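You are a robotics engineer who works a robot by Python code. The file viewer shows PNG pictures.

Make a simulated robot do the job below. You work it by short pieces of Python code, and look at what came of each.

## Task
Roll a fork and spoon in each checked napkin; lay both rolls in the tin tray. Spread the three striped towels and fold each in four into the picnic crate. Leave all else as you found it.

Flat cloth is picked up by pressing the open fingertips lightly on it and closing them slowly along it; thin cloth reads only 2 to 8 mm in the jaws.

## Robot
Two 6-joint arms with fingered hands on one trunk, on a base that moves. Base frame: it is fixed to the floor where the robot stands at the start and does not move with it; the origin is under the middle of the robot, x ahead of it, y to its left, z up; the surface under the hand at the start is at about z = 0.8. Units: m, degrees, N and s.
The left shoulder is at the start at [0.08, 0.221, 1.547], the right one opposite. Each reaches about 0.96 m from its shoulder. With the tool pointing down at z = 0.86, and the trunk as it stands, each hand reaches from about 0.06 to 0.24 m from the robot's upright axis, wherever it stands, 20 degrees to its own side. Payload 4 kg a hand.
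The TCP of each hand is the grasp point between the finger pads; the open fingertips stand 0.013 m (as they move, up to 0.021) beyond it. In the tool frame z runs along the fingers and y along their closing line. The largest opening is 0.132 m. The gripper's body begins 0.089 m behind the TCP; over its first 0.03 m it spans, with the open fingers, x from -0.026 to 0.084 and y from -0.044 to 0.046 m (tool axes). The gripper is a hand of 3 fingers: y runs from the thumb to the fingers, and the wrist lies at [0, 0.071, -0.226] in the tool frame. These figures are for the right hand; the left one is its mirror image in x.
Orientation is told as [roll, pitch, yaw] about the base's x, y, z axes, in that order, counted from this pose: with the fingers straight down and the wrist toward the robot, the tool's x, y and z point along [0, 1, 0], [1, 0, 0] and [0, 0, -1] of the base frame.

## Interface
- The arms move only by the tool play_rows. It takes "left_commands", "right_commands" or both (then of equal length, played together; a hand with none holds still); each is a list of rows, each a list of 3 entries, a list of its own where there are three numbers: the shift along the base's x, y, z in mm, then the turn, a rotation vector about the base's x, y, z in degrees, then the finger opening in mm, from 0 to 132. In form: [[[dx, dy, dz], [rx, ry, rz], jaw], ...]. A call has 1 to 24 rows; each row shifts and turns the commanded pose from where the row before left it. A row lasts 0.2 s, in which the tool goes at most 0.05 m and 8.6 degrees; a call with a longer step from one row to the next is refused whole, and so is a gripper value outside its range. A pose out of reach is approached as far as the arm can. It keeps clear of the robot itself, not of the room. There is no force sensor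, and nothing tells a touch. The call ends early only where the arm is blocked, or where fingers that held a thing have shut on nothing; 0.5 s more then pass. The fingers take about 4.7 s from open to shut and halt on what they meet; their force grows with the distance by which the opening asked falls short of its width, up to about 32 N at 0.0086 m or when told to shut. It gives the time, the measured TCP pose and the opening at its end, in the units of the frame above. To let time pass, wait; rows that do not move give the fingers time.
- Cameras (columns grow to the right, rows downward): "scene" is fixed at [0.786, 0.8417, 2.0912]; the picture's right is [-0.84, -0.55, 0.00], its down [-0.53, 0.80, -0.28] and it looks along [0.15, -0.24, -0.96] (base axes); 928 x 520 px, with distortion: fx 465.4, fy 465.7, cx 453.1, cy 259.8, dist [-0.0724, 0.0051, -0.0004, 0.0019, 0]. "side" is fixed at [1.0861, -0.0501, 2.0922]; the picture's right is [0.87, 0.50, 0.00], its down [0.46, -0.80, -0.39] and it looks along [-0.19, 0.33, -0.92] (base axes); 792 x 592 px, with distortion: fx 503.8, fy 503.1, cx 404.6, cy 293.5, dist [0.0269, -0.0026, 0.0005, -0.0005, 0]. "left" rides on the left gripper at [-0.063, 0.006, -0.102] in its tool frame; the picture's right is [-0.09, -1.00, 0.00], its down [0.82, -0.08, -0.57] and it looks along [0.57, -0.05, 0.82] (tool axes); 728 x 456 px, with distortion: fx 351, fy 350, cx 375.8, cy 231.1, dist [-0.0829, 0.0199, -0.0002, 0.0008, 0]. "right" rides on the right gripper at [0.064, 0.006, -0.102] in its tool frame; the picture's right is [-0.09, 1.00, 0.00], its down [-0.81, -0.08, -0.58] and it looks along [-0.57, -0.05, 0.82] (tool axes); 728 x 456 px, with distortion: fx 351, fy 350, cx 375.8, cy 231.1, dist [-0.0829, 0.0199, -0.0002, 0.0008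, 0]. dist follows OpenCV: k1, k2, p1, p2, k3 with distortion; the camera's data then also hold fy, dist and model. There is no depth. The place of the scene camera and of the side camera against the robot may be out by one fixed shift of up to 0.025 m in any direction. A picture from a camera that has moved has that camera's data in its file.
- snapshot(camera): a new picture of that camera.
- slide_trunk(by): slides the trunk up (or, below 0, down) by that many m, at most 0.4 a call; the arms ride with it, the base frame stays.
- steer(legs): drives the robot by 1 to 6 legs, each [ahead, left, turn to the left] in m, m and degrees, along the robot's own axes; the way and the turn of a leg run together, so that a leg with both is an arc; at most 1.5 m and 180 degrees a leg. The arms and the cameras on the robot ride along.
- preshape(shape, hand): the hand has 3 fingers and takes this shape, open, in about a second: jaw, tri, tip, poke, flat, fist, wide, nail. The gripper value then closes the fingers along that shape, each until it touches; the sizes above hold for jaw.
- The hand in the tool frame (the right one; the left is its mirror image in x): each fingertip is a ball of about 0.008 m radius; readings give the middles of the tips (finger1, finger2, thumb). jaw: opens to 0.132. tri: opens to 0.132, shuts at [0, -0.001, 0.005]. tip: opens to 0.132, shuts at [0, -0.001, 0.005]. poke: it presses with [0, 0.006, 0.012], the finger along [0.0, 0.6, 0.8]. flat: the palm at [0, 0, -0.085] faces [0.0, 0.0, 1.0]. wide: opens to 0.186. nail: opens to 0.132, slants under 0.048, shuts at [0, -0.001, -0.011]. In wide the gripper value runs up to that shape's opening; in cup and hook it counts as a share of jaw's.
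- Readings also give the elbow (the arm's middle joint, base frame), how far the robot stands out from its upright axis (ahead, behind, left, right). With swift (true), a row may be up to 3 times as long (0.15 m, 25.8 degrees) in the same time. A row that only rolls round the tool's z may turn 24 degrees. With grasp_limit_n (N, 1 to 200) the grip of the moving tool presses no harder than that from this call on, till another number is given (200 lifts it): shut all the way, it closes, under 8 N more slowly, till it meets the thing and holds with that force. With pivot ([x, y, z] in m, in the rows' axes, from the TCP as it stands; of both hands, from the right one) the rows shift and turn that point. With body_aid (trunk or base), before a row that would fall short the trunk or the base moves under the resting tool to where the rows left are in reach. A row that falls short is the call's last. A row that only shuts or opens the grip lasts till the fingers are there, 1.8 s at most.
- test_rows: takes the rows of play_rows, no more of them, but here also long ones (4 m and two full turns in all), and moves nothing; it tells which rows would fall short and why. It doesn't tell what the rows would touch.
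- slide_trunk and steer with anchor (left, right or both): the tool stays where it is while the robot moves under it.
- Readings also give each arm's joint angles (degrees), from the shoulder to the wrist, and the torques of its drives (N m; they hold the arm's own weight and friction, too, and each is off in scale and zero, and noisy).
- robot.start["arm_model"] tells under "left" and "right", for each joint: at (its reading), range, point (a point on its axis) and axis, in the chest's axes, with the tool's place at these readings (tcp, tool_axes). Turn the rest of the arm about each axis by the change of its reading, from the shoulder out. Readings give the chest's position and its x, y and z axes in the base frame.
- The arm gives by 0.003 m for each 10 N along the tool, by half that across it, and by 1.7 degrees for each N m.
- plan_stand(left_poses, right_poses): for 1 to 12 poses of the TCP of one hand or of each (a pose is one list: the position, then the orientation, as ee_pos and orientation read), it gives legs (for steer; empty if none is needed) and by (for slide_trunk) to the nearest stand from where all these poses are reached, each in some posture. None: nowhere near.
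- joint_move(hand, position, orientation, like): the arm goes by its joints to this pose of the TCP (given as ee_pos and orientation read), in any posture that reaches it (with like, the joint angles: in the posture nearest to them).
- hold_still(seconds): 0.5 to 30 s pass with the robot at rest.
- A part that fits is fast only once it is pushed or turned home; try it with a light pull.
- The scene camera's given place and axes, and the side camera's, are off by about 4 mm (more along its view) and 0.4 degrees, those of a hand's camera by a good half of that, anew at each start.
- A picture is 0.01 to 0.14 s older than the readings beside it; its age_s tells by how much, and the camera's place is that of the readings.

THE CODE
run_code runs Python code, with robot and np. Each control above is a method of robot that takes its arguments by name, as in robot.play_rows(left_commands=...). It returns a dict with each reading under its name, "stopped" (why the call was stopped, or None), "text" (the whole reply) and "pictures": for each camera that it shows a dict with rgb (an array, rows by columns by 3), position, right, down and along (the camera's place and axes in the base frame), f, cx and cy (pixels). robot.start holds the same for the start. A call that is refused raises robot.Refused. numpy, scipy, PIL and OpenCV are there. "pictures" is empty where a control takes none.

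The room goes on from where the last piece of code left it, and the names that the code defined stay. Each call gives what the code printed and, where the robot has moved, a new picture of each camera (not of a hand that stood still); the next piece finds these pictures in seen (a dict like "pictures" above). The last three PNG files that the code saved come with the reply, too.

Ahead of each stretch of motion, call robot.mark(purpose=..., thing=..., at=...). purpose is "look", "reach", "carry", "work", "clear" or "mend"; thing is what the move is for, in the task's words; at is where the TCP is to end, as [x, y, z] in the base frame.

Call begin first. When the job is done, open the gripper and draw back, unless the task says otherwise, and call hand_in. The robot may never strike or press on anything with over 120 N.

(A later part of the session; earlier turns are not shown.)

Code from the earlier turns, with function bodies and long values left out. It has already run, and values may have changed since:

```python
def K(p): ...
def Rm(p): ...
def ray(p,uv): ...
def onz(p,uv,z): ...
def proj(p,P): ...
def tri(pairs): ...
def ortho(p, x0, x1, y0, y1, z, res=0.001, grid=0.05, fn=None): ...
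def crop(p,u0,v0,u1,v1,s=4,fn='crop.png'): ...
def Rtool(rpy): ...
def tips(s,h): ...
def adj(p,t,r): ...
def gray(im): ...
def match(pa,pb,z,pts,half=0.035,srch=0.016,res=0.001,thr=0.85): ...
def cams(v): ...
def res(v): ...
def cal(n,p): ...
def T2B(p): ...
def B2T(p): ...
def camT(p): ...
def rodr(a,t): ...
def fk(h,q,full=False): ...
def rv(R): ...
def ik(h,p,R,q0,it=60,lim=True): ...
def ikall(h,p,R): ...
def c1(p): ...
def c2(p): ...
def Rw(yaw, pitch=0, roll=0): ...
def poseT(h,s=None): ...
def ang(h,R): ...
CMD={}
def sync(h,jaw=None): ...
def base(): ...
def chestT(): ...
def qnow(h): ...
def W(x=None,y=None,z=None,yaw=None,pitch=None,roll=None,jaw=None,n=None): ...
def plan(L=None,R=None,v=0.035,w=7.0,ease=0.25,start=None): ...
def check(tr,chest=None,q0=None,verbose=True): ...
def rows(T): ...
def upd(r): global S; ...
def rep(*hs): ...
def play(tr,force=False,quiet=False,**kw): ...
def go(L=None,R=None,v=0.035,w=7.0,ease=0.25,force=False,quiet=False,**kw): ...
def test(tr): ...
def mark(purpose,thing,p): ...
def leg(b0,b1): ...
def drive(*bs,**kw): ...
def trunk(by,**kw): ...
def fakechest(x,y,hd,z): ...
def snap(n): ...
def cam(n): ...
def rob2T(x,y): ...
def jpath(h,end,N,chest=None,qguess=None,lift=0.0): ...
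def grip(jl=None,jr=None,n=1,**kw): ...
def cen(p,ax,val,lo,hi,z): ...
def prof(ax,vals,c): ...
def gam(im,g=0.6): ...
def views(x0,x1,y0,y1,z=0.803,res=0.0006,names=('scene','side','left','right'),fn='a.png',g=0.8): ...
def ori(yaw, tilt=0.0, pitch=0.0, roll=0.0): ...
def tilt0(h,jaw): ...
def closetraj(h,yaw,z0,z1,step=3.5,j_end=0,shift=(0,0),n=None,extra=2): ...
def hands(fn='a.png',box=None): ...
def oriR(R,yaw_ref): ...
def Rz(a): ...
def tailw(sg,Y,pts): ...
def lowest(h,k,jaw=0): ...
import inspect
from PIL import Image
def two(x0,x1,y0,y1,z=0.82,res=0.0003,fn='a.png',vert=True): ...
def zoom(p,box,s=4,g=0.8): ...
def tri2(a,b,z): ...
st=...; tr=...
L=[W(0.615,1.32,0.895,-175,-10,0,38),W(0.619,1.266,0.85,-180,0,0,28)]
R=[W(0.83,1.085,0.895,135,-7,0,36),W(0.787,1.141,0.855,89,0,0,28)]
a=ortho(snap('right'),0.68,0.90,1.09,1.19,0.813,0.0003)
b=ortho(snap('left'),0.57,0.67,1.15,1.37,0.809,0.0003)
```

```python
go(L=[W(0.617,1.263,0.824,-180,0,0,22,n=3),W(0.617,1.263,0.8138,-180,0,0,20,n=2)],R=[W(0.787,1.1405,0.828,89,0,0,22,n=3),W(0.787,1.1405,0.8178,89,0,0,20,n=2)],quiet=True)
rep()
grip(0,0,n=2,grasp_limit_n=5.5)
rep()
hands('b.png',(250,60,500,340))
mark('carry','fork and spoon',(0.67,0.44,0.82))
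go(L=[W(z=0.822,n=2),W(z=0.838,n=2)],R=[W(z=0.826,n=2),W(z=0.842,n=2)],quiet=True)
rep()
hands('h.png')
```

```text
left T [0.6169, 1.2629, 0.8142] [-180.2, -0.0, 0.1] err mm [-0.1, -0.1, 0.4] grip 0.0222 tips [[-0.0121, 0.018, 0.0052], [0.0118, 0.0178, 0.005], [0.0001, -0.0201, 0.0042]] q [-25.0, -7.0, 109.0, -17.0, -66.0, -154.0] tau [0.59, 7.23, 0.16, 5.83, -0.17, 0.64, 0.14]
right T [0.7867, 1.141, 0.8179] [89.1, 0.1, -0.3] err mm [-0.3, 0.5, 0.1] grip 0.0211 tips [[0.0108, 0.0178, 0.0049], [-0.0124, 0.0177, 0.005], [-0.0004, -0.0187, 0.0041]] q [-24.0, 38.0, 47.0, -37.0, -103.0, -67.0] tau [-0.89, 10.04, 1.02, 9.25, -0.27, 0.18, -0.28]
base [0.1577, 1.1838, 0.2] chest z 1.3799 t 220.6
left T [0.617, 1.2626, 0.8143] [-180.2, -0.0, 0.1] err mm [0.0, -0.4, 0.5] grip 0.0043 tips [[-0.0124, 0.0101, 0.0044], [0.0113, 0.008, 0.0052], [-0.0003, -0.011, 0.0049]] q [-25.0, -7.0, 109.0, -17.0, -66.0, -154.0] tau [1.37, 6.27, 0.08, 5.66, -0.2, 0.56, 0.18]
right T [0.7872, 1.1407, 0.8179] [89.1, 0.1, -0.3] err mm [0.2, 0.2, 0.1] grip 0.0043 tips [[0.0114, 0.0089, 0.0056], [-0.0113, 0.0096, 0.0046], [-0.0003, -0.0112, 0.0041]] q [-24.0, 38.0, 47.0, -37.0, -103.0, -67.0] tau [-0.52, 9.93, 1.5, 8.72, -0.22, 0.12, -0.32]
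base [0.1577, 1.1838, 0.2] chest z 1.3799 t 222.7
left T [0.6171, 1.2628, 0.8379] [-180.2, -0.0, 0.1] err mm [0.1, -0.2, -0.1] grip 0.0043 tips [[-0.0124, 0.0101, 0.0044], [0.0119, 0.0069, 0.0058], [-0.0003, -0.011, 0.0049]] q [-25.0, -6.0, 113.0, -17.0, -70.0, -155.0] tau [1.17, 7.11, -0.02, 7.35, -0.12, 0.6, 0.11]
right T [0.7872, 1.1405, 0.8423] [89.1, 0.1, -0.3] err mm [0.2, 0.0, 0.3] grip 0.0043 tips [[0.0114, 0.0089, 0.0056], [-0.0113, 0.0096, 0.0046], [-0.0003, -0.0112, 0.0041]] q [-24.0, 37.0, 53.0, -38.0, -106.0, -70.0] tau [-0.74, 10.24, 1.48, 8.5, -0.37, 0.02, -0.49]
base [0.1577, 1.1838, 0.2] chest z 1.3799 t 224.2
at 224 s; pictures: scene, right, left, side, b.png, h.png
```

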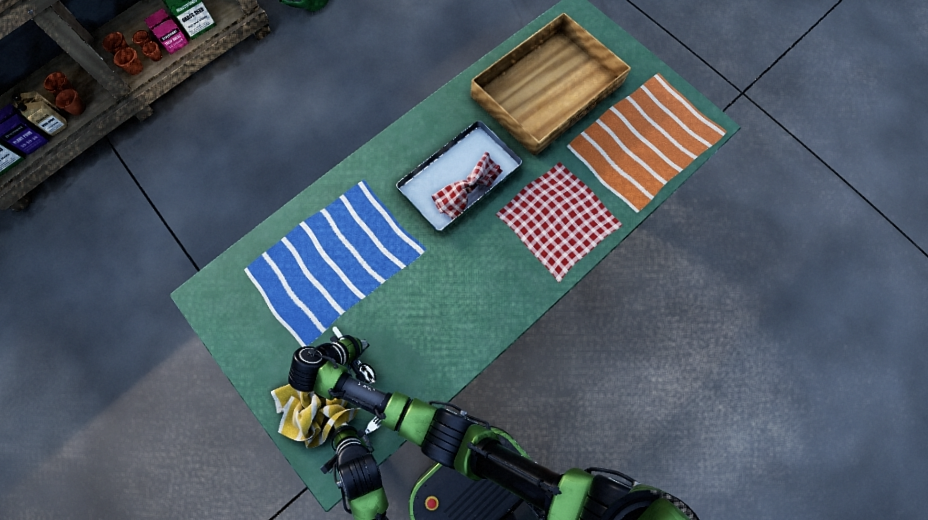

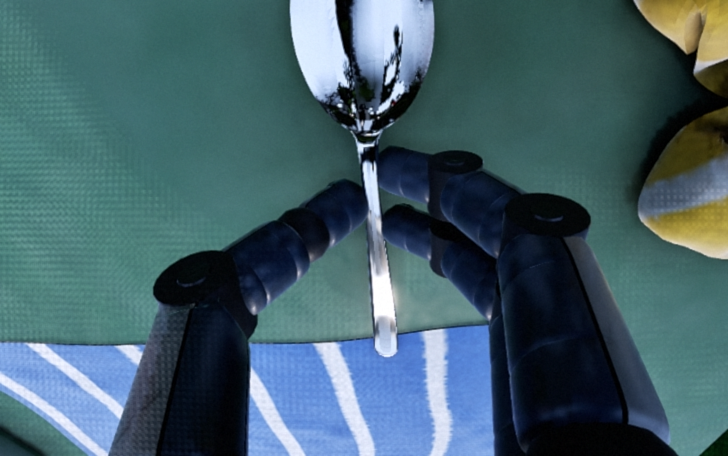

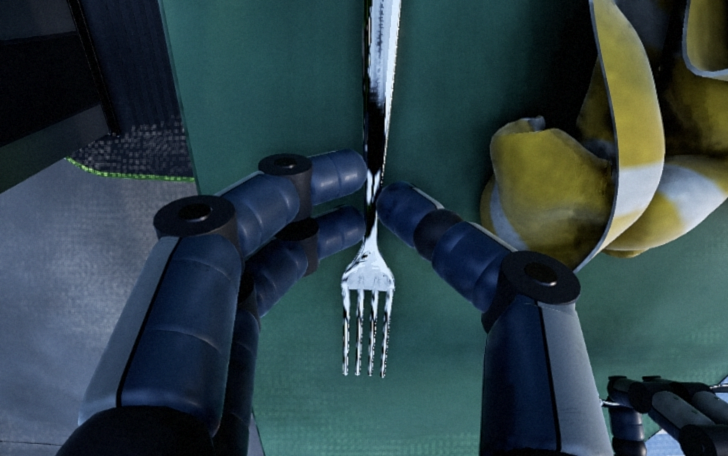

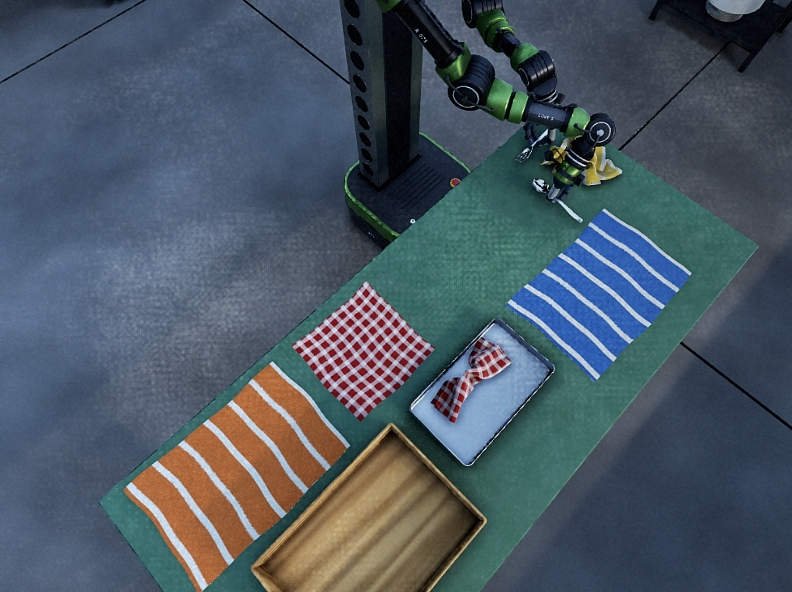

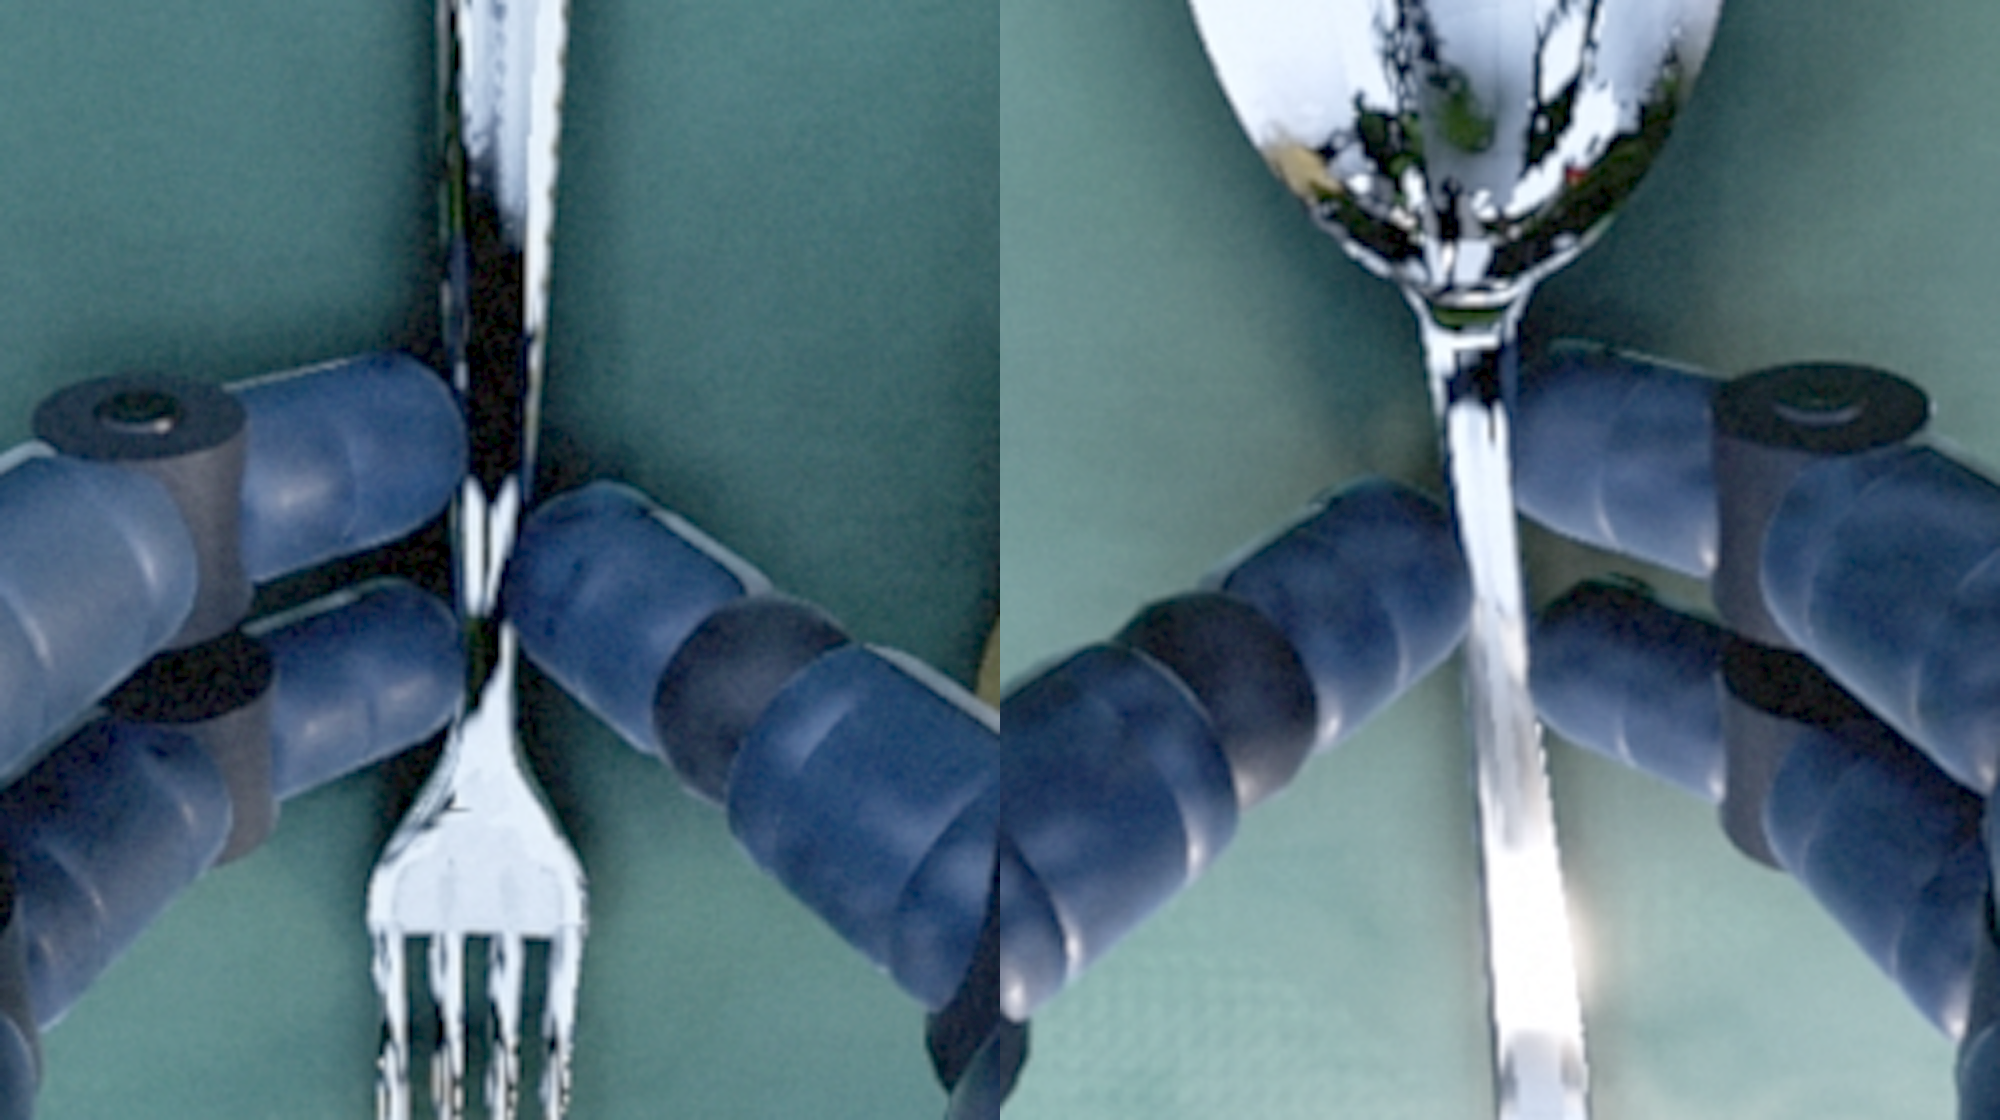

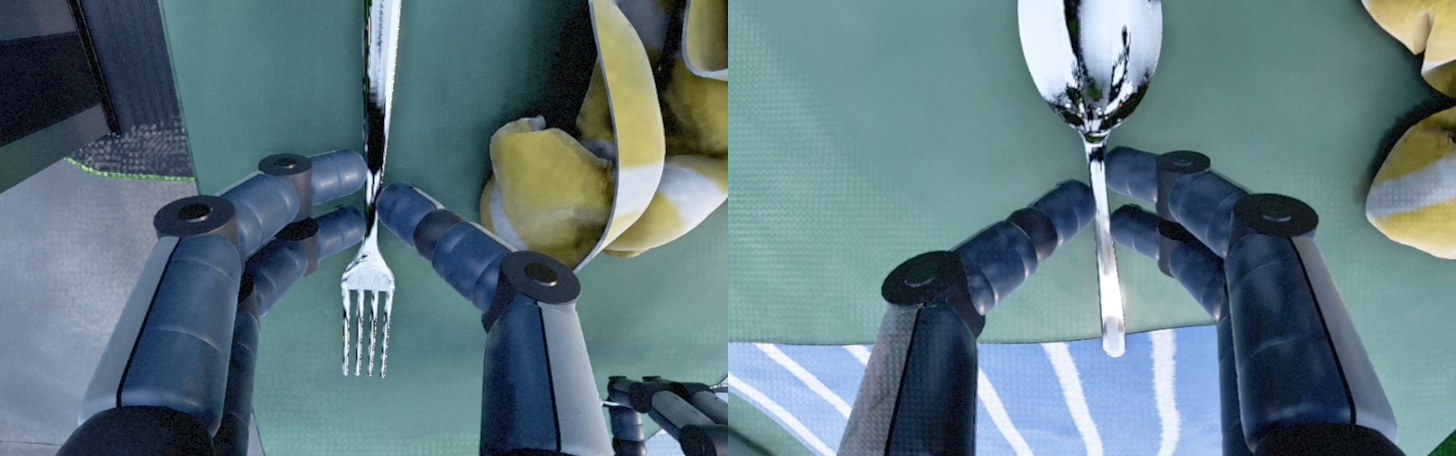

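```python
L=[W(0.612,1.30,0.885,-176,0,0,0),W(0.615,1.365,0.90,-168,0,0,0)]
R=[W(0.755,1.13,0.882,118,0,0,0),W(0.640,1.122,0.885,180,0,0,0)]
go(L,R,v=0.025,w=6,ease=0.4)
drive((0.2,0.48,0))
rep()
two(0.55,0.87,0.28,0.60,0.801,0.0005,vert=False)
```

```text
left 19 rows err 0.0001 margin [82.0, 59.0, 23.0, 148.0, 35.0, 12.0] maxstep 2.0 end [-10.0, -7.0, 124.0, -14.0, -80.0, -160.0]
right 19 rows err 0.0000 margin [81.0, 66.0, 33.0, 123.0, 10.0, 16.0] maxstep 7.0 end [-26.0, 0.0, 114.0, -17.0, -78.0, -156.0]
arm gap (axes) 0.148
STOPPED: stopped in row 19 (left hand): the held thing left the tool; the commanded pose is now the measured one
time: 228.3
left_ee_pos: [0.9471, 1.1591, 0.9003]
left_orientation: [0.1, 0.0, 176.8]
left_grip_width: 0.0
left_shape: jaw
left_fingertips: [[-0.0121, 0.0046, 0.0044], [0.0128, 0.0033, 0.0048], [0.0001, -0.0044, 0.0031]]
left_joint angles: [-10.2, -7.5, 0.0, 124.8, -14.0, -79.6, -160.4]
left_joint torques: [1.28, 5.8, 0.25, 7.01, -0.17, 0.63, 0.04]
left_elbow: [0.583, 1.299, 1.003]
right_ee_pos: [0.9097, 0.9179, 0.8854]
right_orientation: [0.1, 0.2, 164.6]
right_grip_width: 0.0043
right_shape: jaw
right_fingertips: [[0.0114, 0.0089, 0.0056], [-0.0113, 0.0096, 0.0046], [-0.0003, -0.0112, 0.0041
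Traceback (most recent call last):
  File "code94", line 3, in <module>
    go(L,R,v=0.025,w=6,ease=0.4)
    ~~^^^^^^^^^^^^^^^^^^^^^^^^^^
  File "code9", line 95, in go
    def go(L=None,R=None,v=0.035,w=7.0,ease=0.25,force=False,quiet=False,**kw): return play(plan(L,R,v,w,ease),force,quiet,**kw)
                                                                                       ~~~~^^^^^^^^^^^^^^^^^^^^^^^^^^^^^^^^^^^^^
  File "code9", line 93, in play
    raise RuntimeError('stopped')
RuntimeError: stopped
at 228 s; pictures: scene, right, left, side
```

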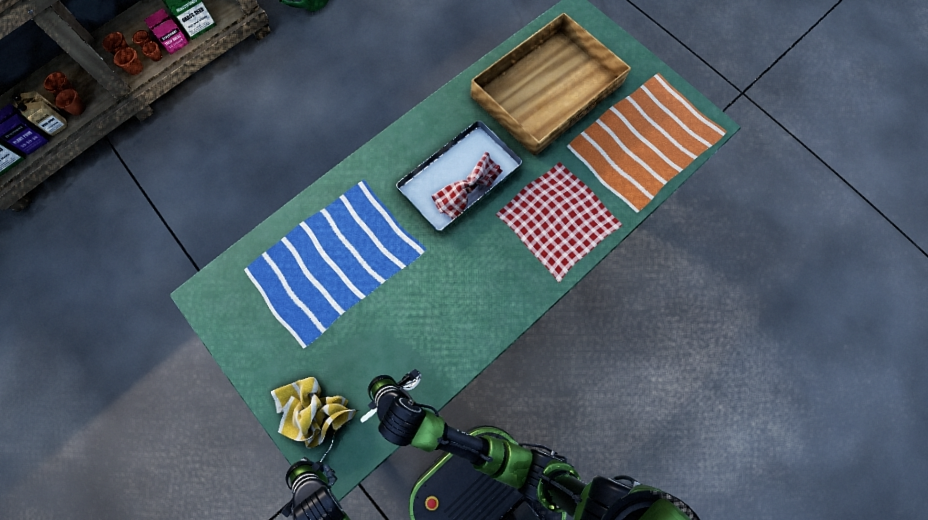

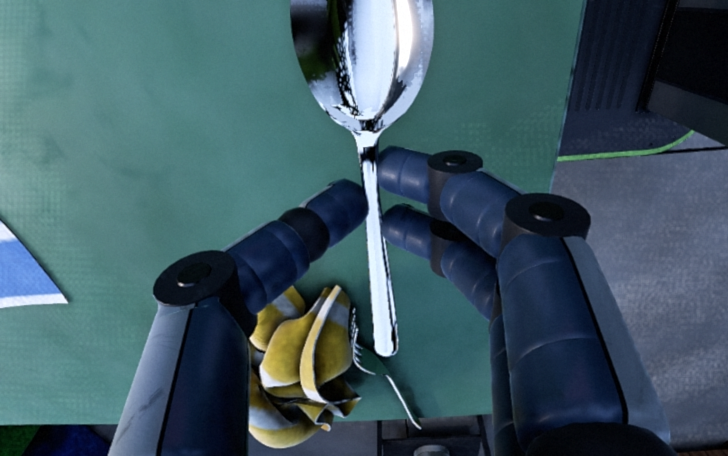

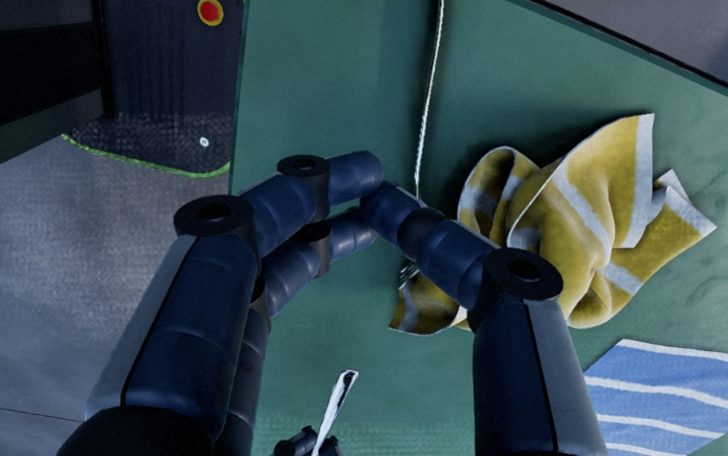

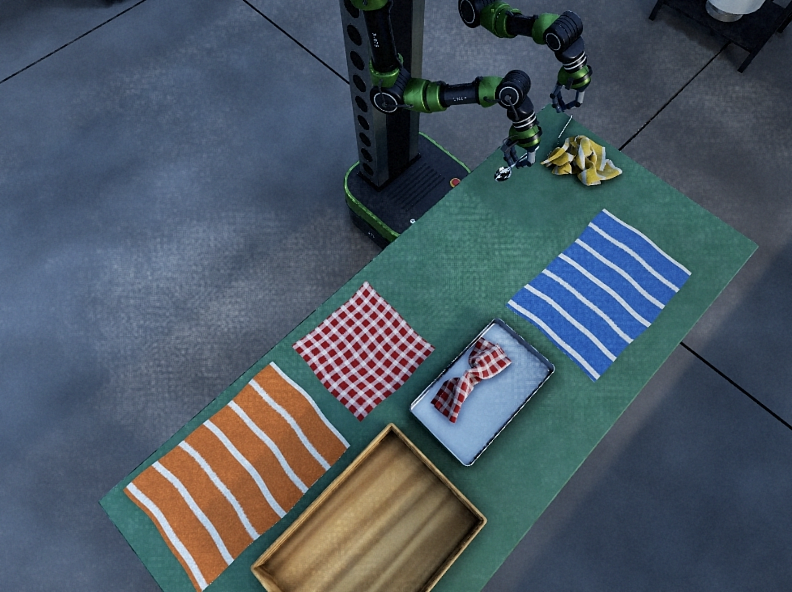

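```python
rep()
ims=[ortho(snap(n),0.56,0.72,1.20,1.46,0.808,0.0003) for n in ('scene','side','left','right')]
Image.fromarray(np.vstack([np.hstack(ims[:2]),np.hstack(ims[2:])])).save('a.png')
pr_,pl_=snap('right'),snap('left')
a=zoom(pr_,(300,280,480,456),5); b=zoom(pl_,(340,0,500,352),2)
Image.fromarray(a).save('b.png')
```

```text
left T [0.6148, 1.3647, 0.9003] [-168.2, -0.0, -0.1] err mm [0.0, 0.0, 0.0] grip 0.0 tips [[-0.0121, 0.0046, 0.0044], [0.0128, 0.0033, 0.0048], [0.0001, -0.0044, 0.0031]] q [-10.0, -8.0, 125.0, -14.0, -80.0, -160.0] tau [1.28, 5.8, 0.25, 7.01, -0.17, 0.63, 0.04]
right T [0.6411, 1.1221, 0.8854] [179.6, -0.2, -0.1] err mm [0.0, 0.0, 0.0] grip 0.0043 tips [[0.0114, 0.0089, 0.0056], [-0.0113, 0.0096, 0.0046], [-0.0003, -0.0112, 0.0041]] q [-26.0, -0.0, 114.0, -17.0, -78.0, -155.0] tau [-0.62, 1.17, 1.67, 8.64, -0.08, 0.56, -0.38]
base [0.1577, 1.1838, 0.2] chest z 1.3799 t 228.3
at 228 s; pictures: a.png, b.png
```

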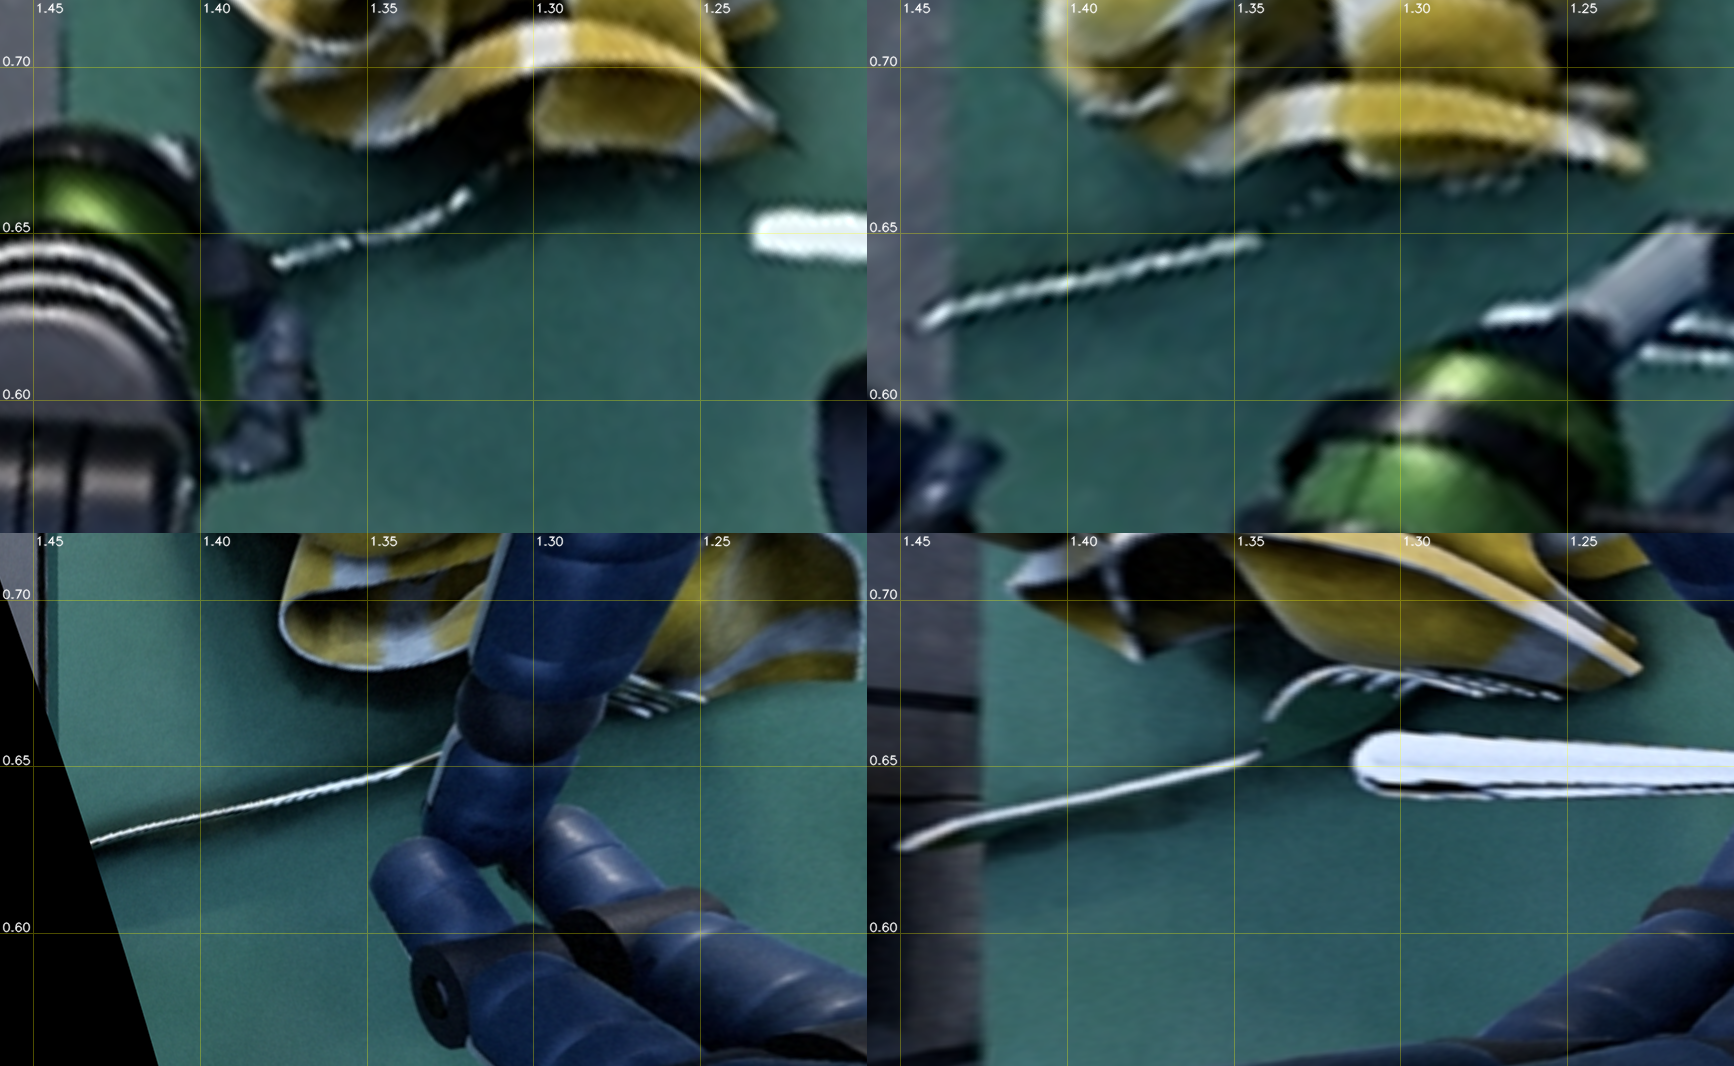

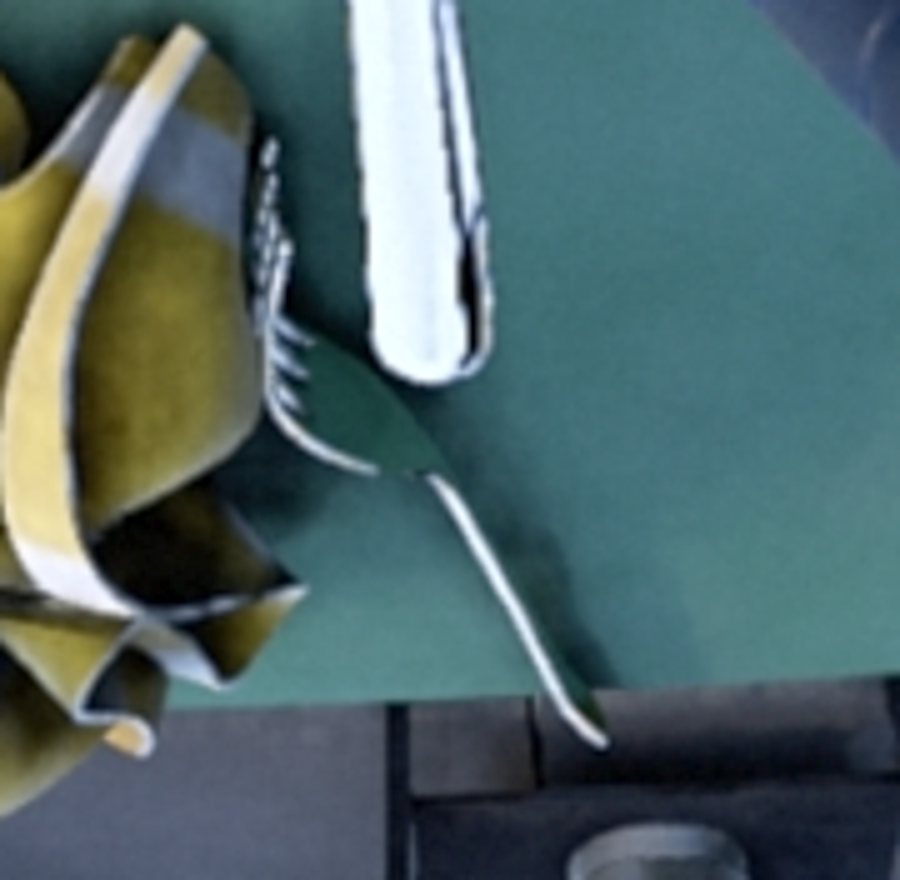

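```python
mark('mend','fork',(0.6465,1.356,0.8145))
go(L=[W(0.635,1.358,0.865,-166.5,0,0,16,n=3),W(0.6455,1.356,0.836,-166.5,0,0,18,n=3)],quiet=True)
rep()
Image.fromarray(ortho(snap('left'),0.60,0.70,1.24,1.42,0.812,0.0002)).save('a.png')
```

```text
left T [0.6453, 1.3559, 0.8364] [-166.8, -0.0, -0.1] err mm [-0.2, -0.1, 0.4] grip 0.0156 tips [[-0.0116, 0.0177, 0.0049], [0.0126, 0.0162, 0.0058], [0.0, -0.0169, 0.0044]] q [-11.0, -5.0, 112.0, -16.0, -70.0, -155.0] tau [1.46, 7.0, 0.25, 6.47, -0.13, 0.72, 0.22]
right T [0.641, 1.1221, 0.8852] [179.6, -0.2, -0.1] err mm [-0.1, 0.1, -0.2] grip 0.0027 tips [[0.0115, 0.0081, 0.0049], [-0.0113, 0.0096, 0.0046], [-0.0002, -0.0107, 0.0038]] q [-26.0, -0.0, 114.0, -17.0, -78.0, -155.0] tau [-0.77, 2.86, 0.77, 9.41, -0.14, 0.53, -0.37]
base [0.1577, 1.1838, 0.2] chest z 1.3799 t 230.2
at 230 s; pictures: scene, left, side, a.png
```

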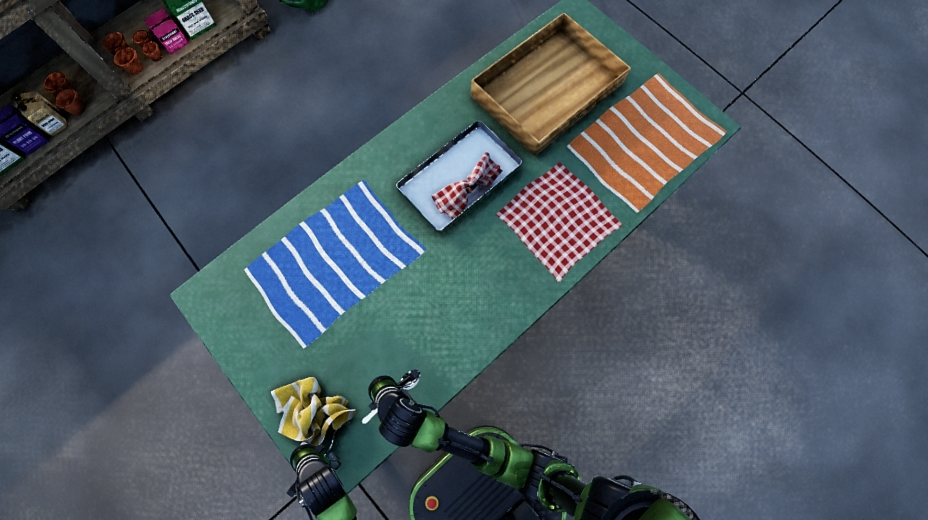

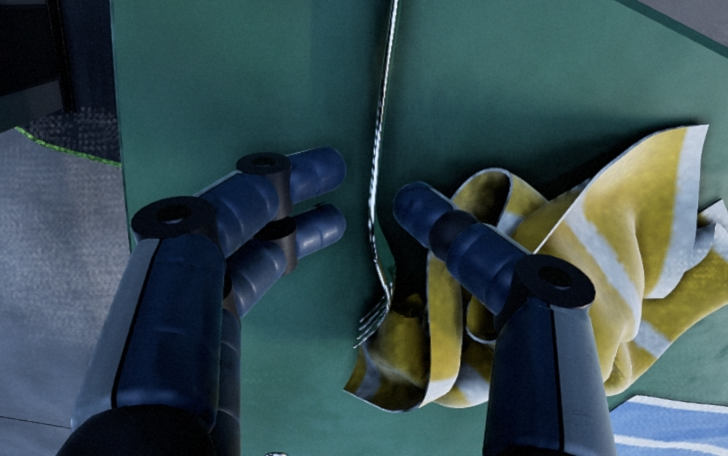

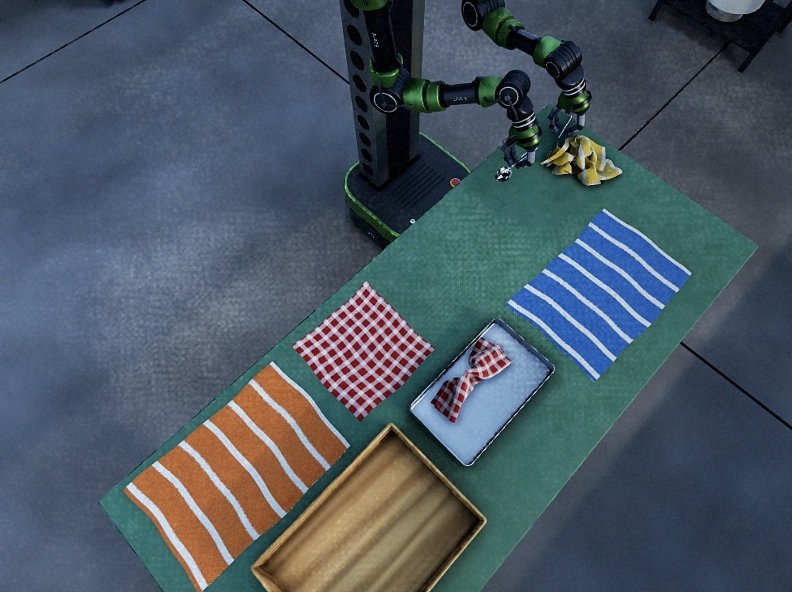

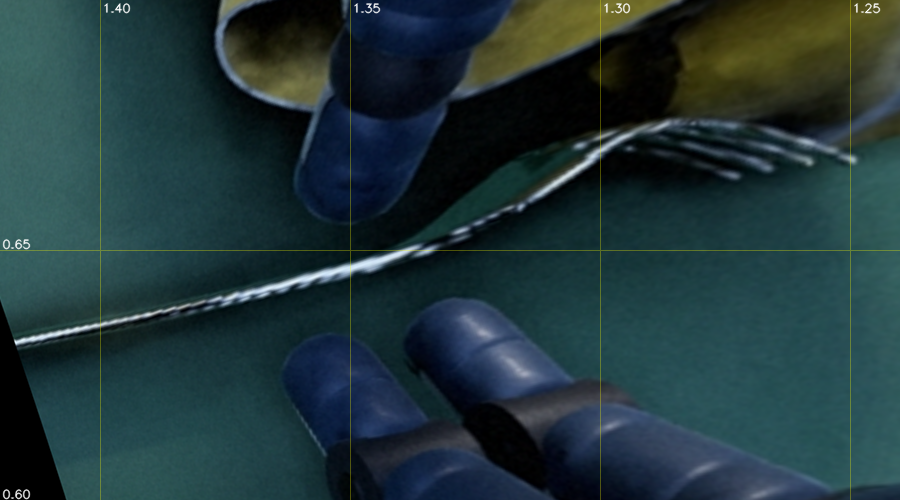

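```python
pr_=snap('right')
Image.fromarray(zoom(pr_,(230,0,520,380),3)).save('a.png')
print(tri([(snap('scene'),np.ravel(proj(snap('scene'),np.array([0.64,1.04,0.87])))),(snap('side'),np.ravel(proj(snap('side'),np.array([0.64,1.04,0.87]))))]))
two(0.59,0.70,1.0,1.25,0.875,0.0003,fn='b.png',vert=False)
```

```text
(array([0.63997619, 1.03997256, 0.86999418]), [4.046207388738192e-05, 4.046207388730355e-05])
at 230 s; pictures: a.png, b.png
```

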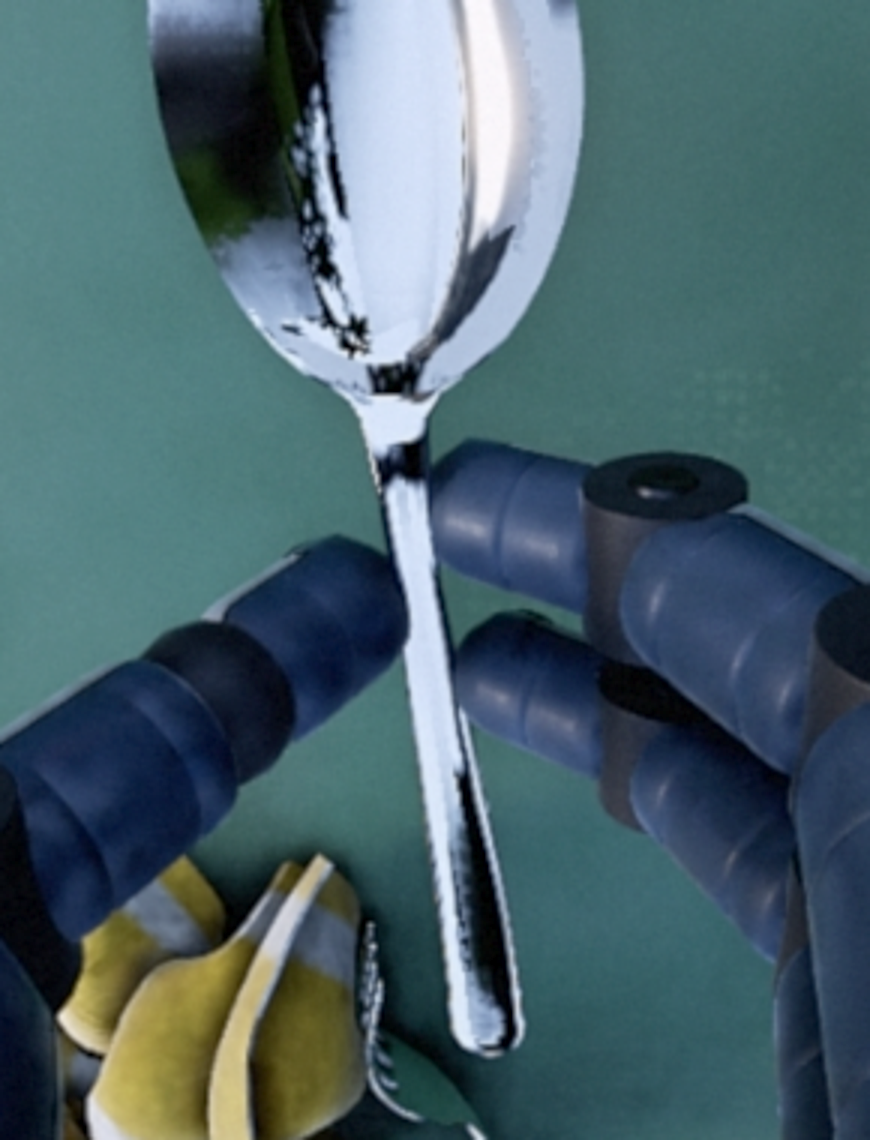

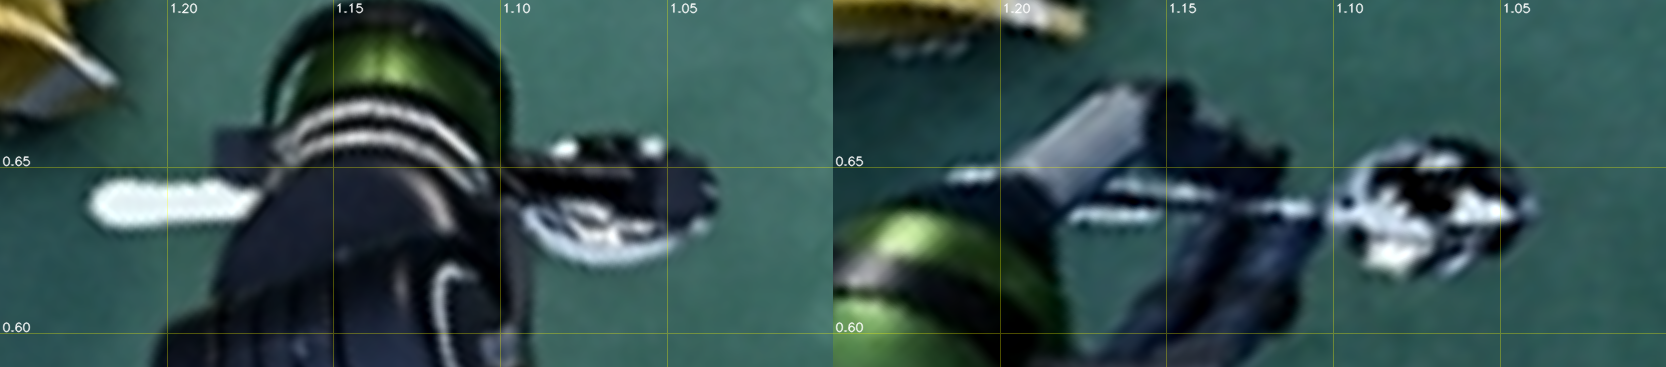

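```python
go(L=[W(0.6453,1.355,0.8143,-166.5,0,0,16,n=4)],R=[W(0.660,1.122,0.842,180,0,0,0,n=4)],quiet=True)
grip(0,None,n=2,grasp_limit_n=7)
rep()
hands('b.png',(250,0,500,380))
go(L=[W(0.643,1.355,0.824,-167,0,0,0,n=2),W(0.632,1.354,0.84,-169,0,0,0,n=2)],quiet=True)
rep()
hands('h.png')
```

```text
left T [0.6457, 1.3546, 0.8145] [-166.8, 0.1, -0.1] err mm [0.4, -0.4, 0.2] grip 0.0012 tips [[-0.0123, 0.0083, 0.005], [0.0121, 0.0084, 0.0045], [-0.0006, -0.0081, 0.0029]] q [-11.0, -6.0, 108.0, -17.0, -66.0, -154.0] tau [1.22, 6.68, -0.08, 6.36, -0.07, 0.55, 0.24]
right T [0.6603, 1.1222, 0.8424] [180.1, -0.1, -0.1] err mm [0.3, 0.2, 0.4] grip 0.0027 tips [[0.0115, 0.0081, 0.0049], [-0.0113, 0.0096, 0.0046], [-0.0002, -0.0107, 0.0038]] q [-24.0, 1.0, 106.0, -17.0, -70.0, -155.0] tau [-0.1, 2.35, 1.38, 9.88, -0.16, 0.63, -0.42]
base [0.1577, 1.1838, 0.2] chest z 1.3799 t 233.0
left T [0.6323, 1.3544, 0.84] [-168.9, 0.1, -0.0] err mm [0.3, 0.4, 0.0] grip 0.0008 tips [[-0.0123, 0.0083, 0.005], [0.0121, 0.0084, 0.0045], [-0.0006, -0.0081, 0.0029]] q [-11.0, -7.0, 114.0, -15.0, -70.0, -157.0] tau [1.71, 6.45, 0.1, 6.95, -0.05, 0.6, 0.13]
right T [0.6601, 1.1222, 0.8426] [180.1, -0.1, -0.1] err mm [0.1, 0.2, 0.6] grip 0.0027 tips [[0.0115, 0.0081, 0.0049], [-0.0113, 0.0096, 0.0046], [-0.0002, -0.0107, 0.0038]] q [-24.0, 1.0, 106.0, -17.0, -70.0, -155.0] tau [-1.5, 2.6, 0.98, 9.65, -0.26, 0.5, -0.38]
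base [0.1577, 1.1838, 0.2] chest z 1.3799 t 234.5
at 235 s; pictures: scene, right, left, side, b.png, h.png
```

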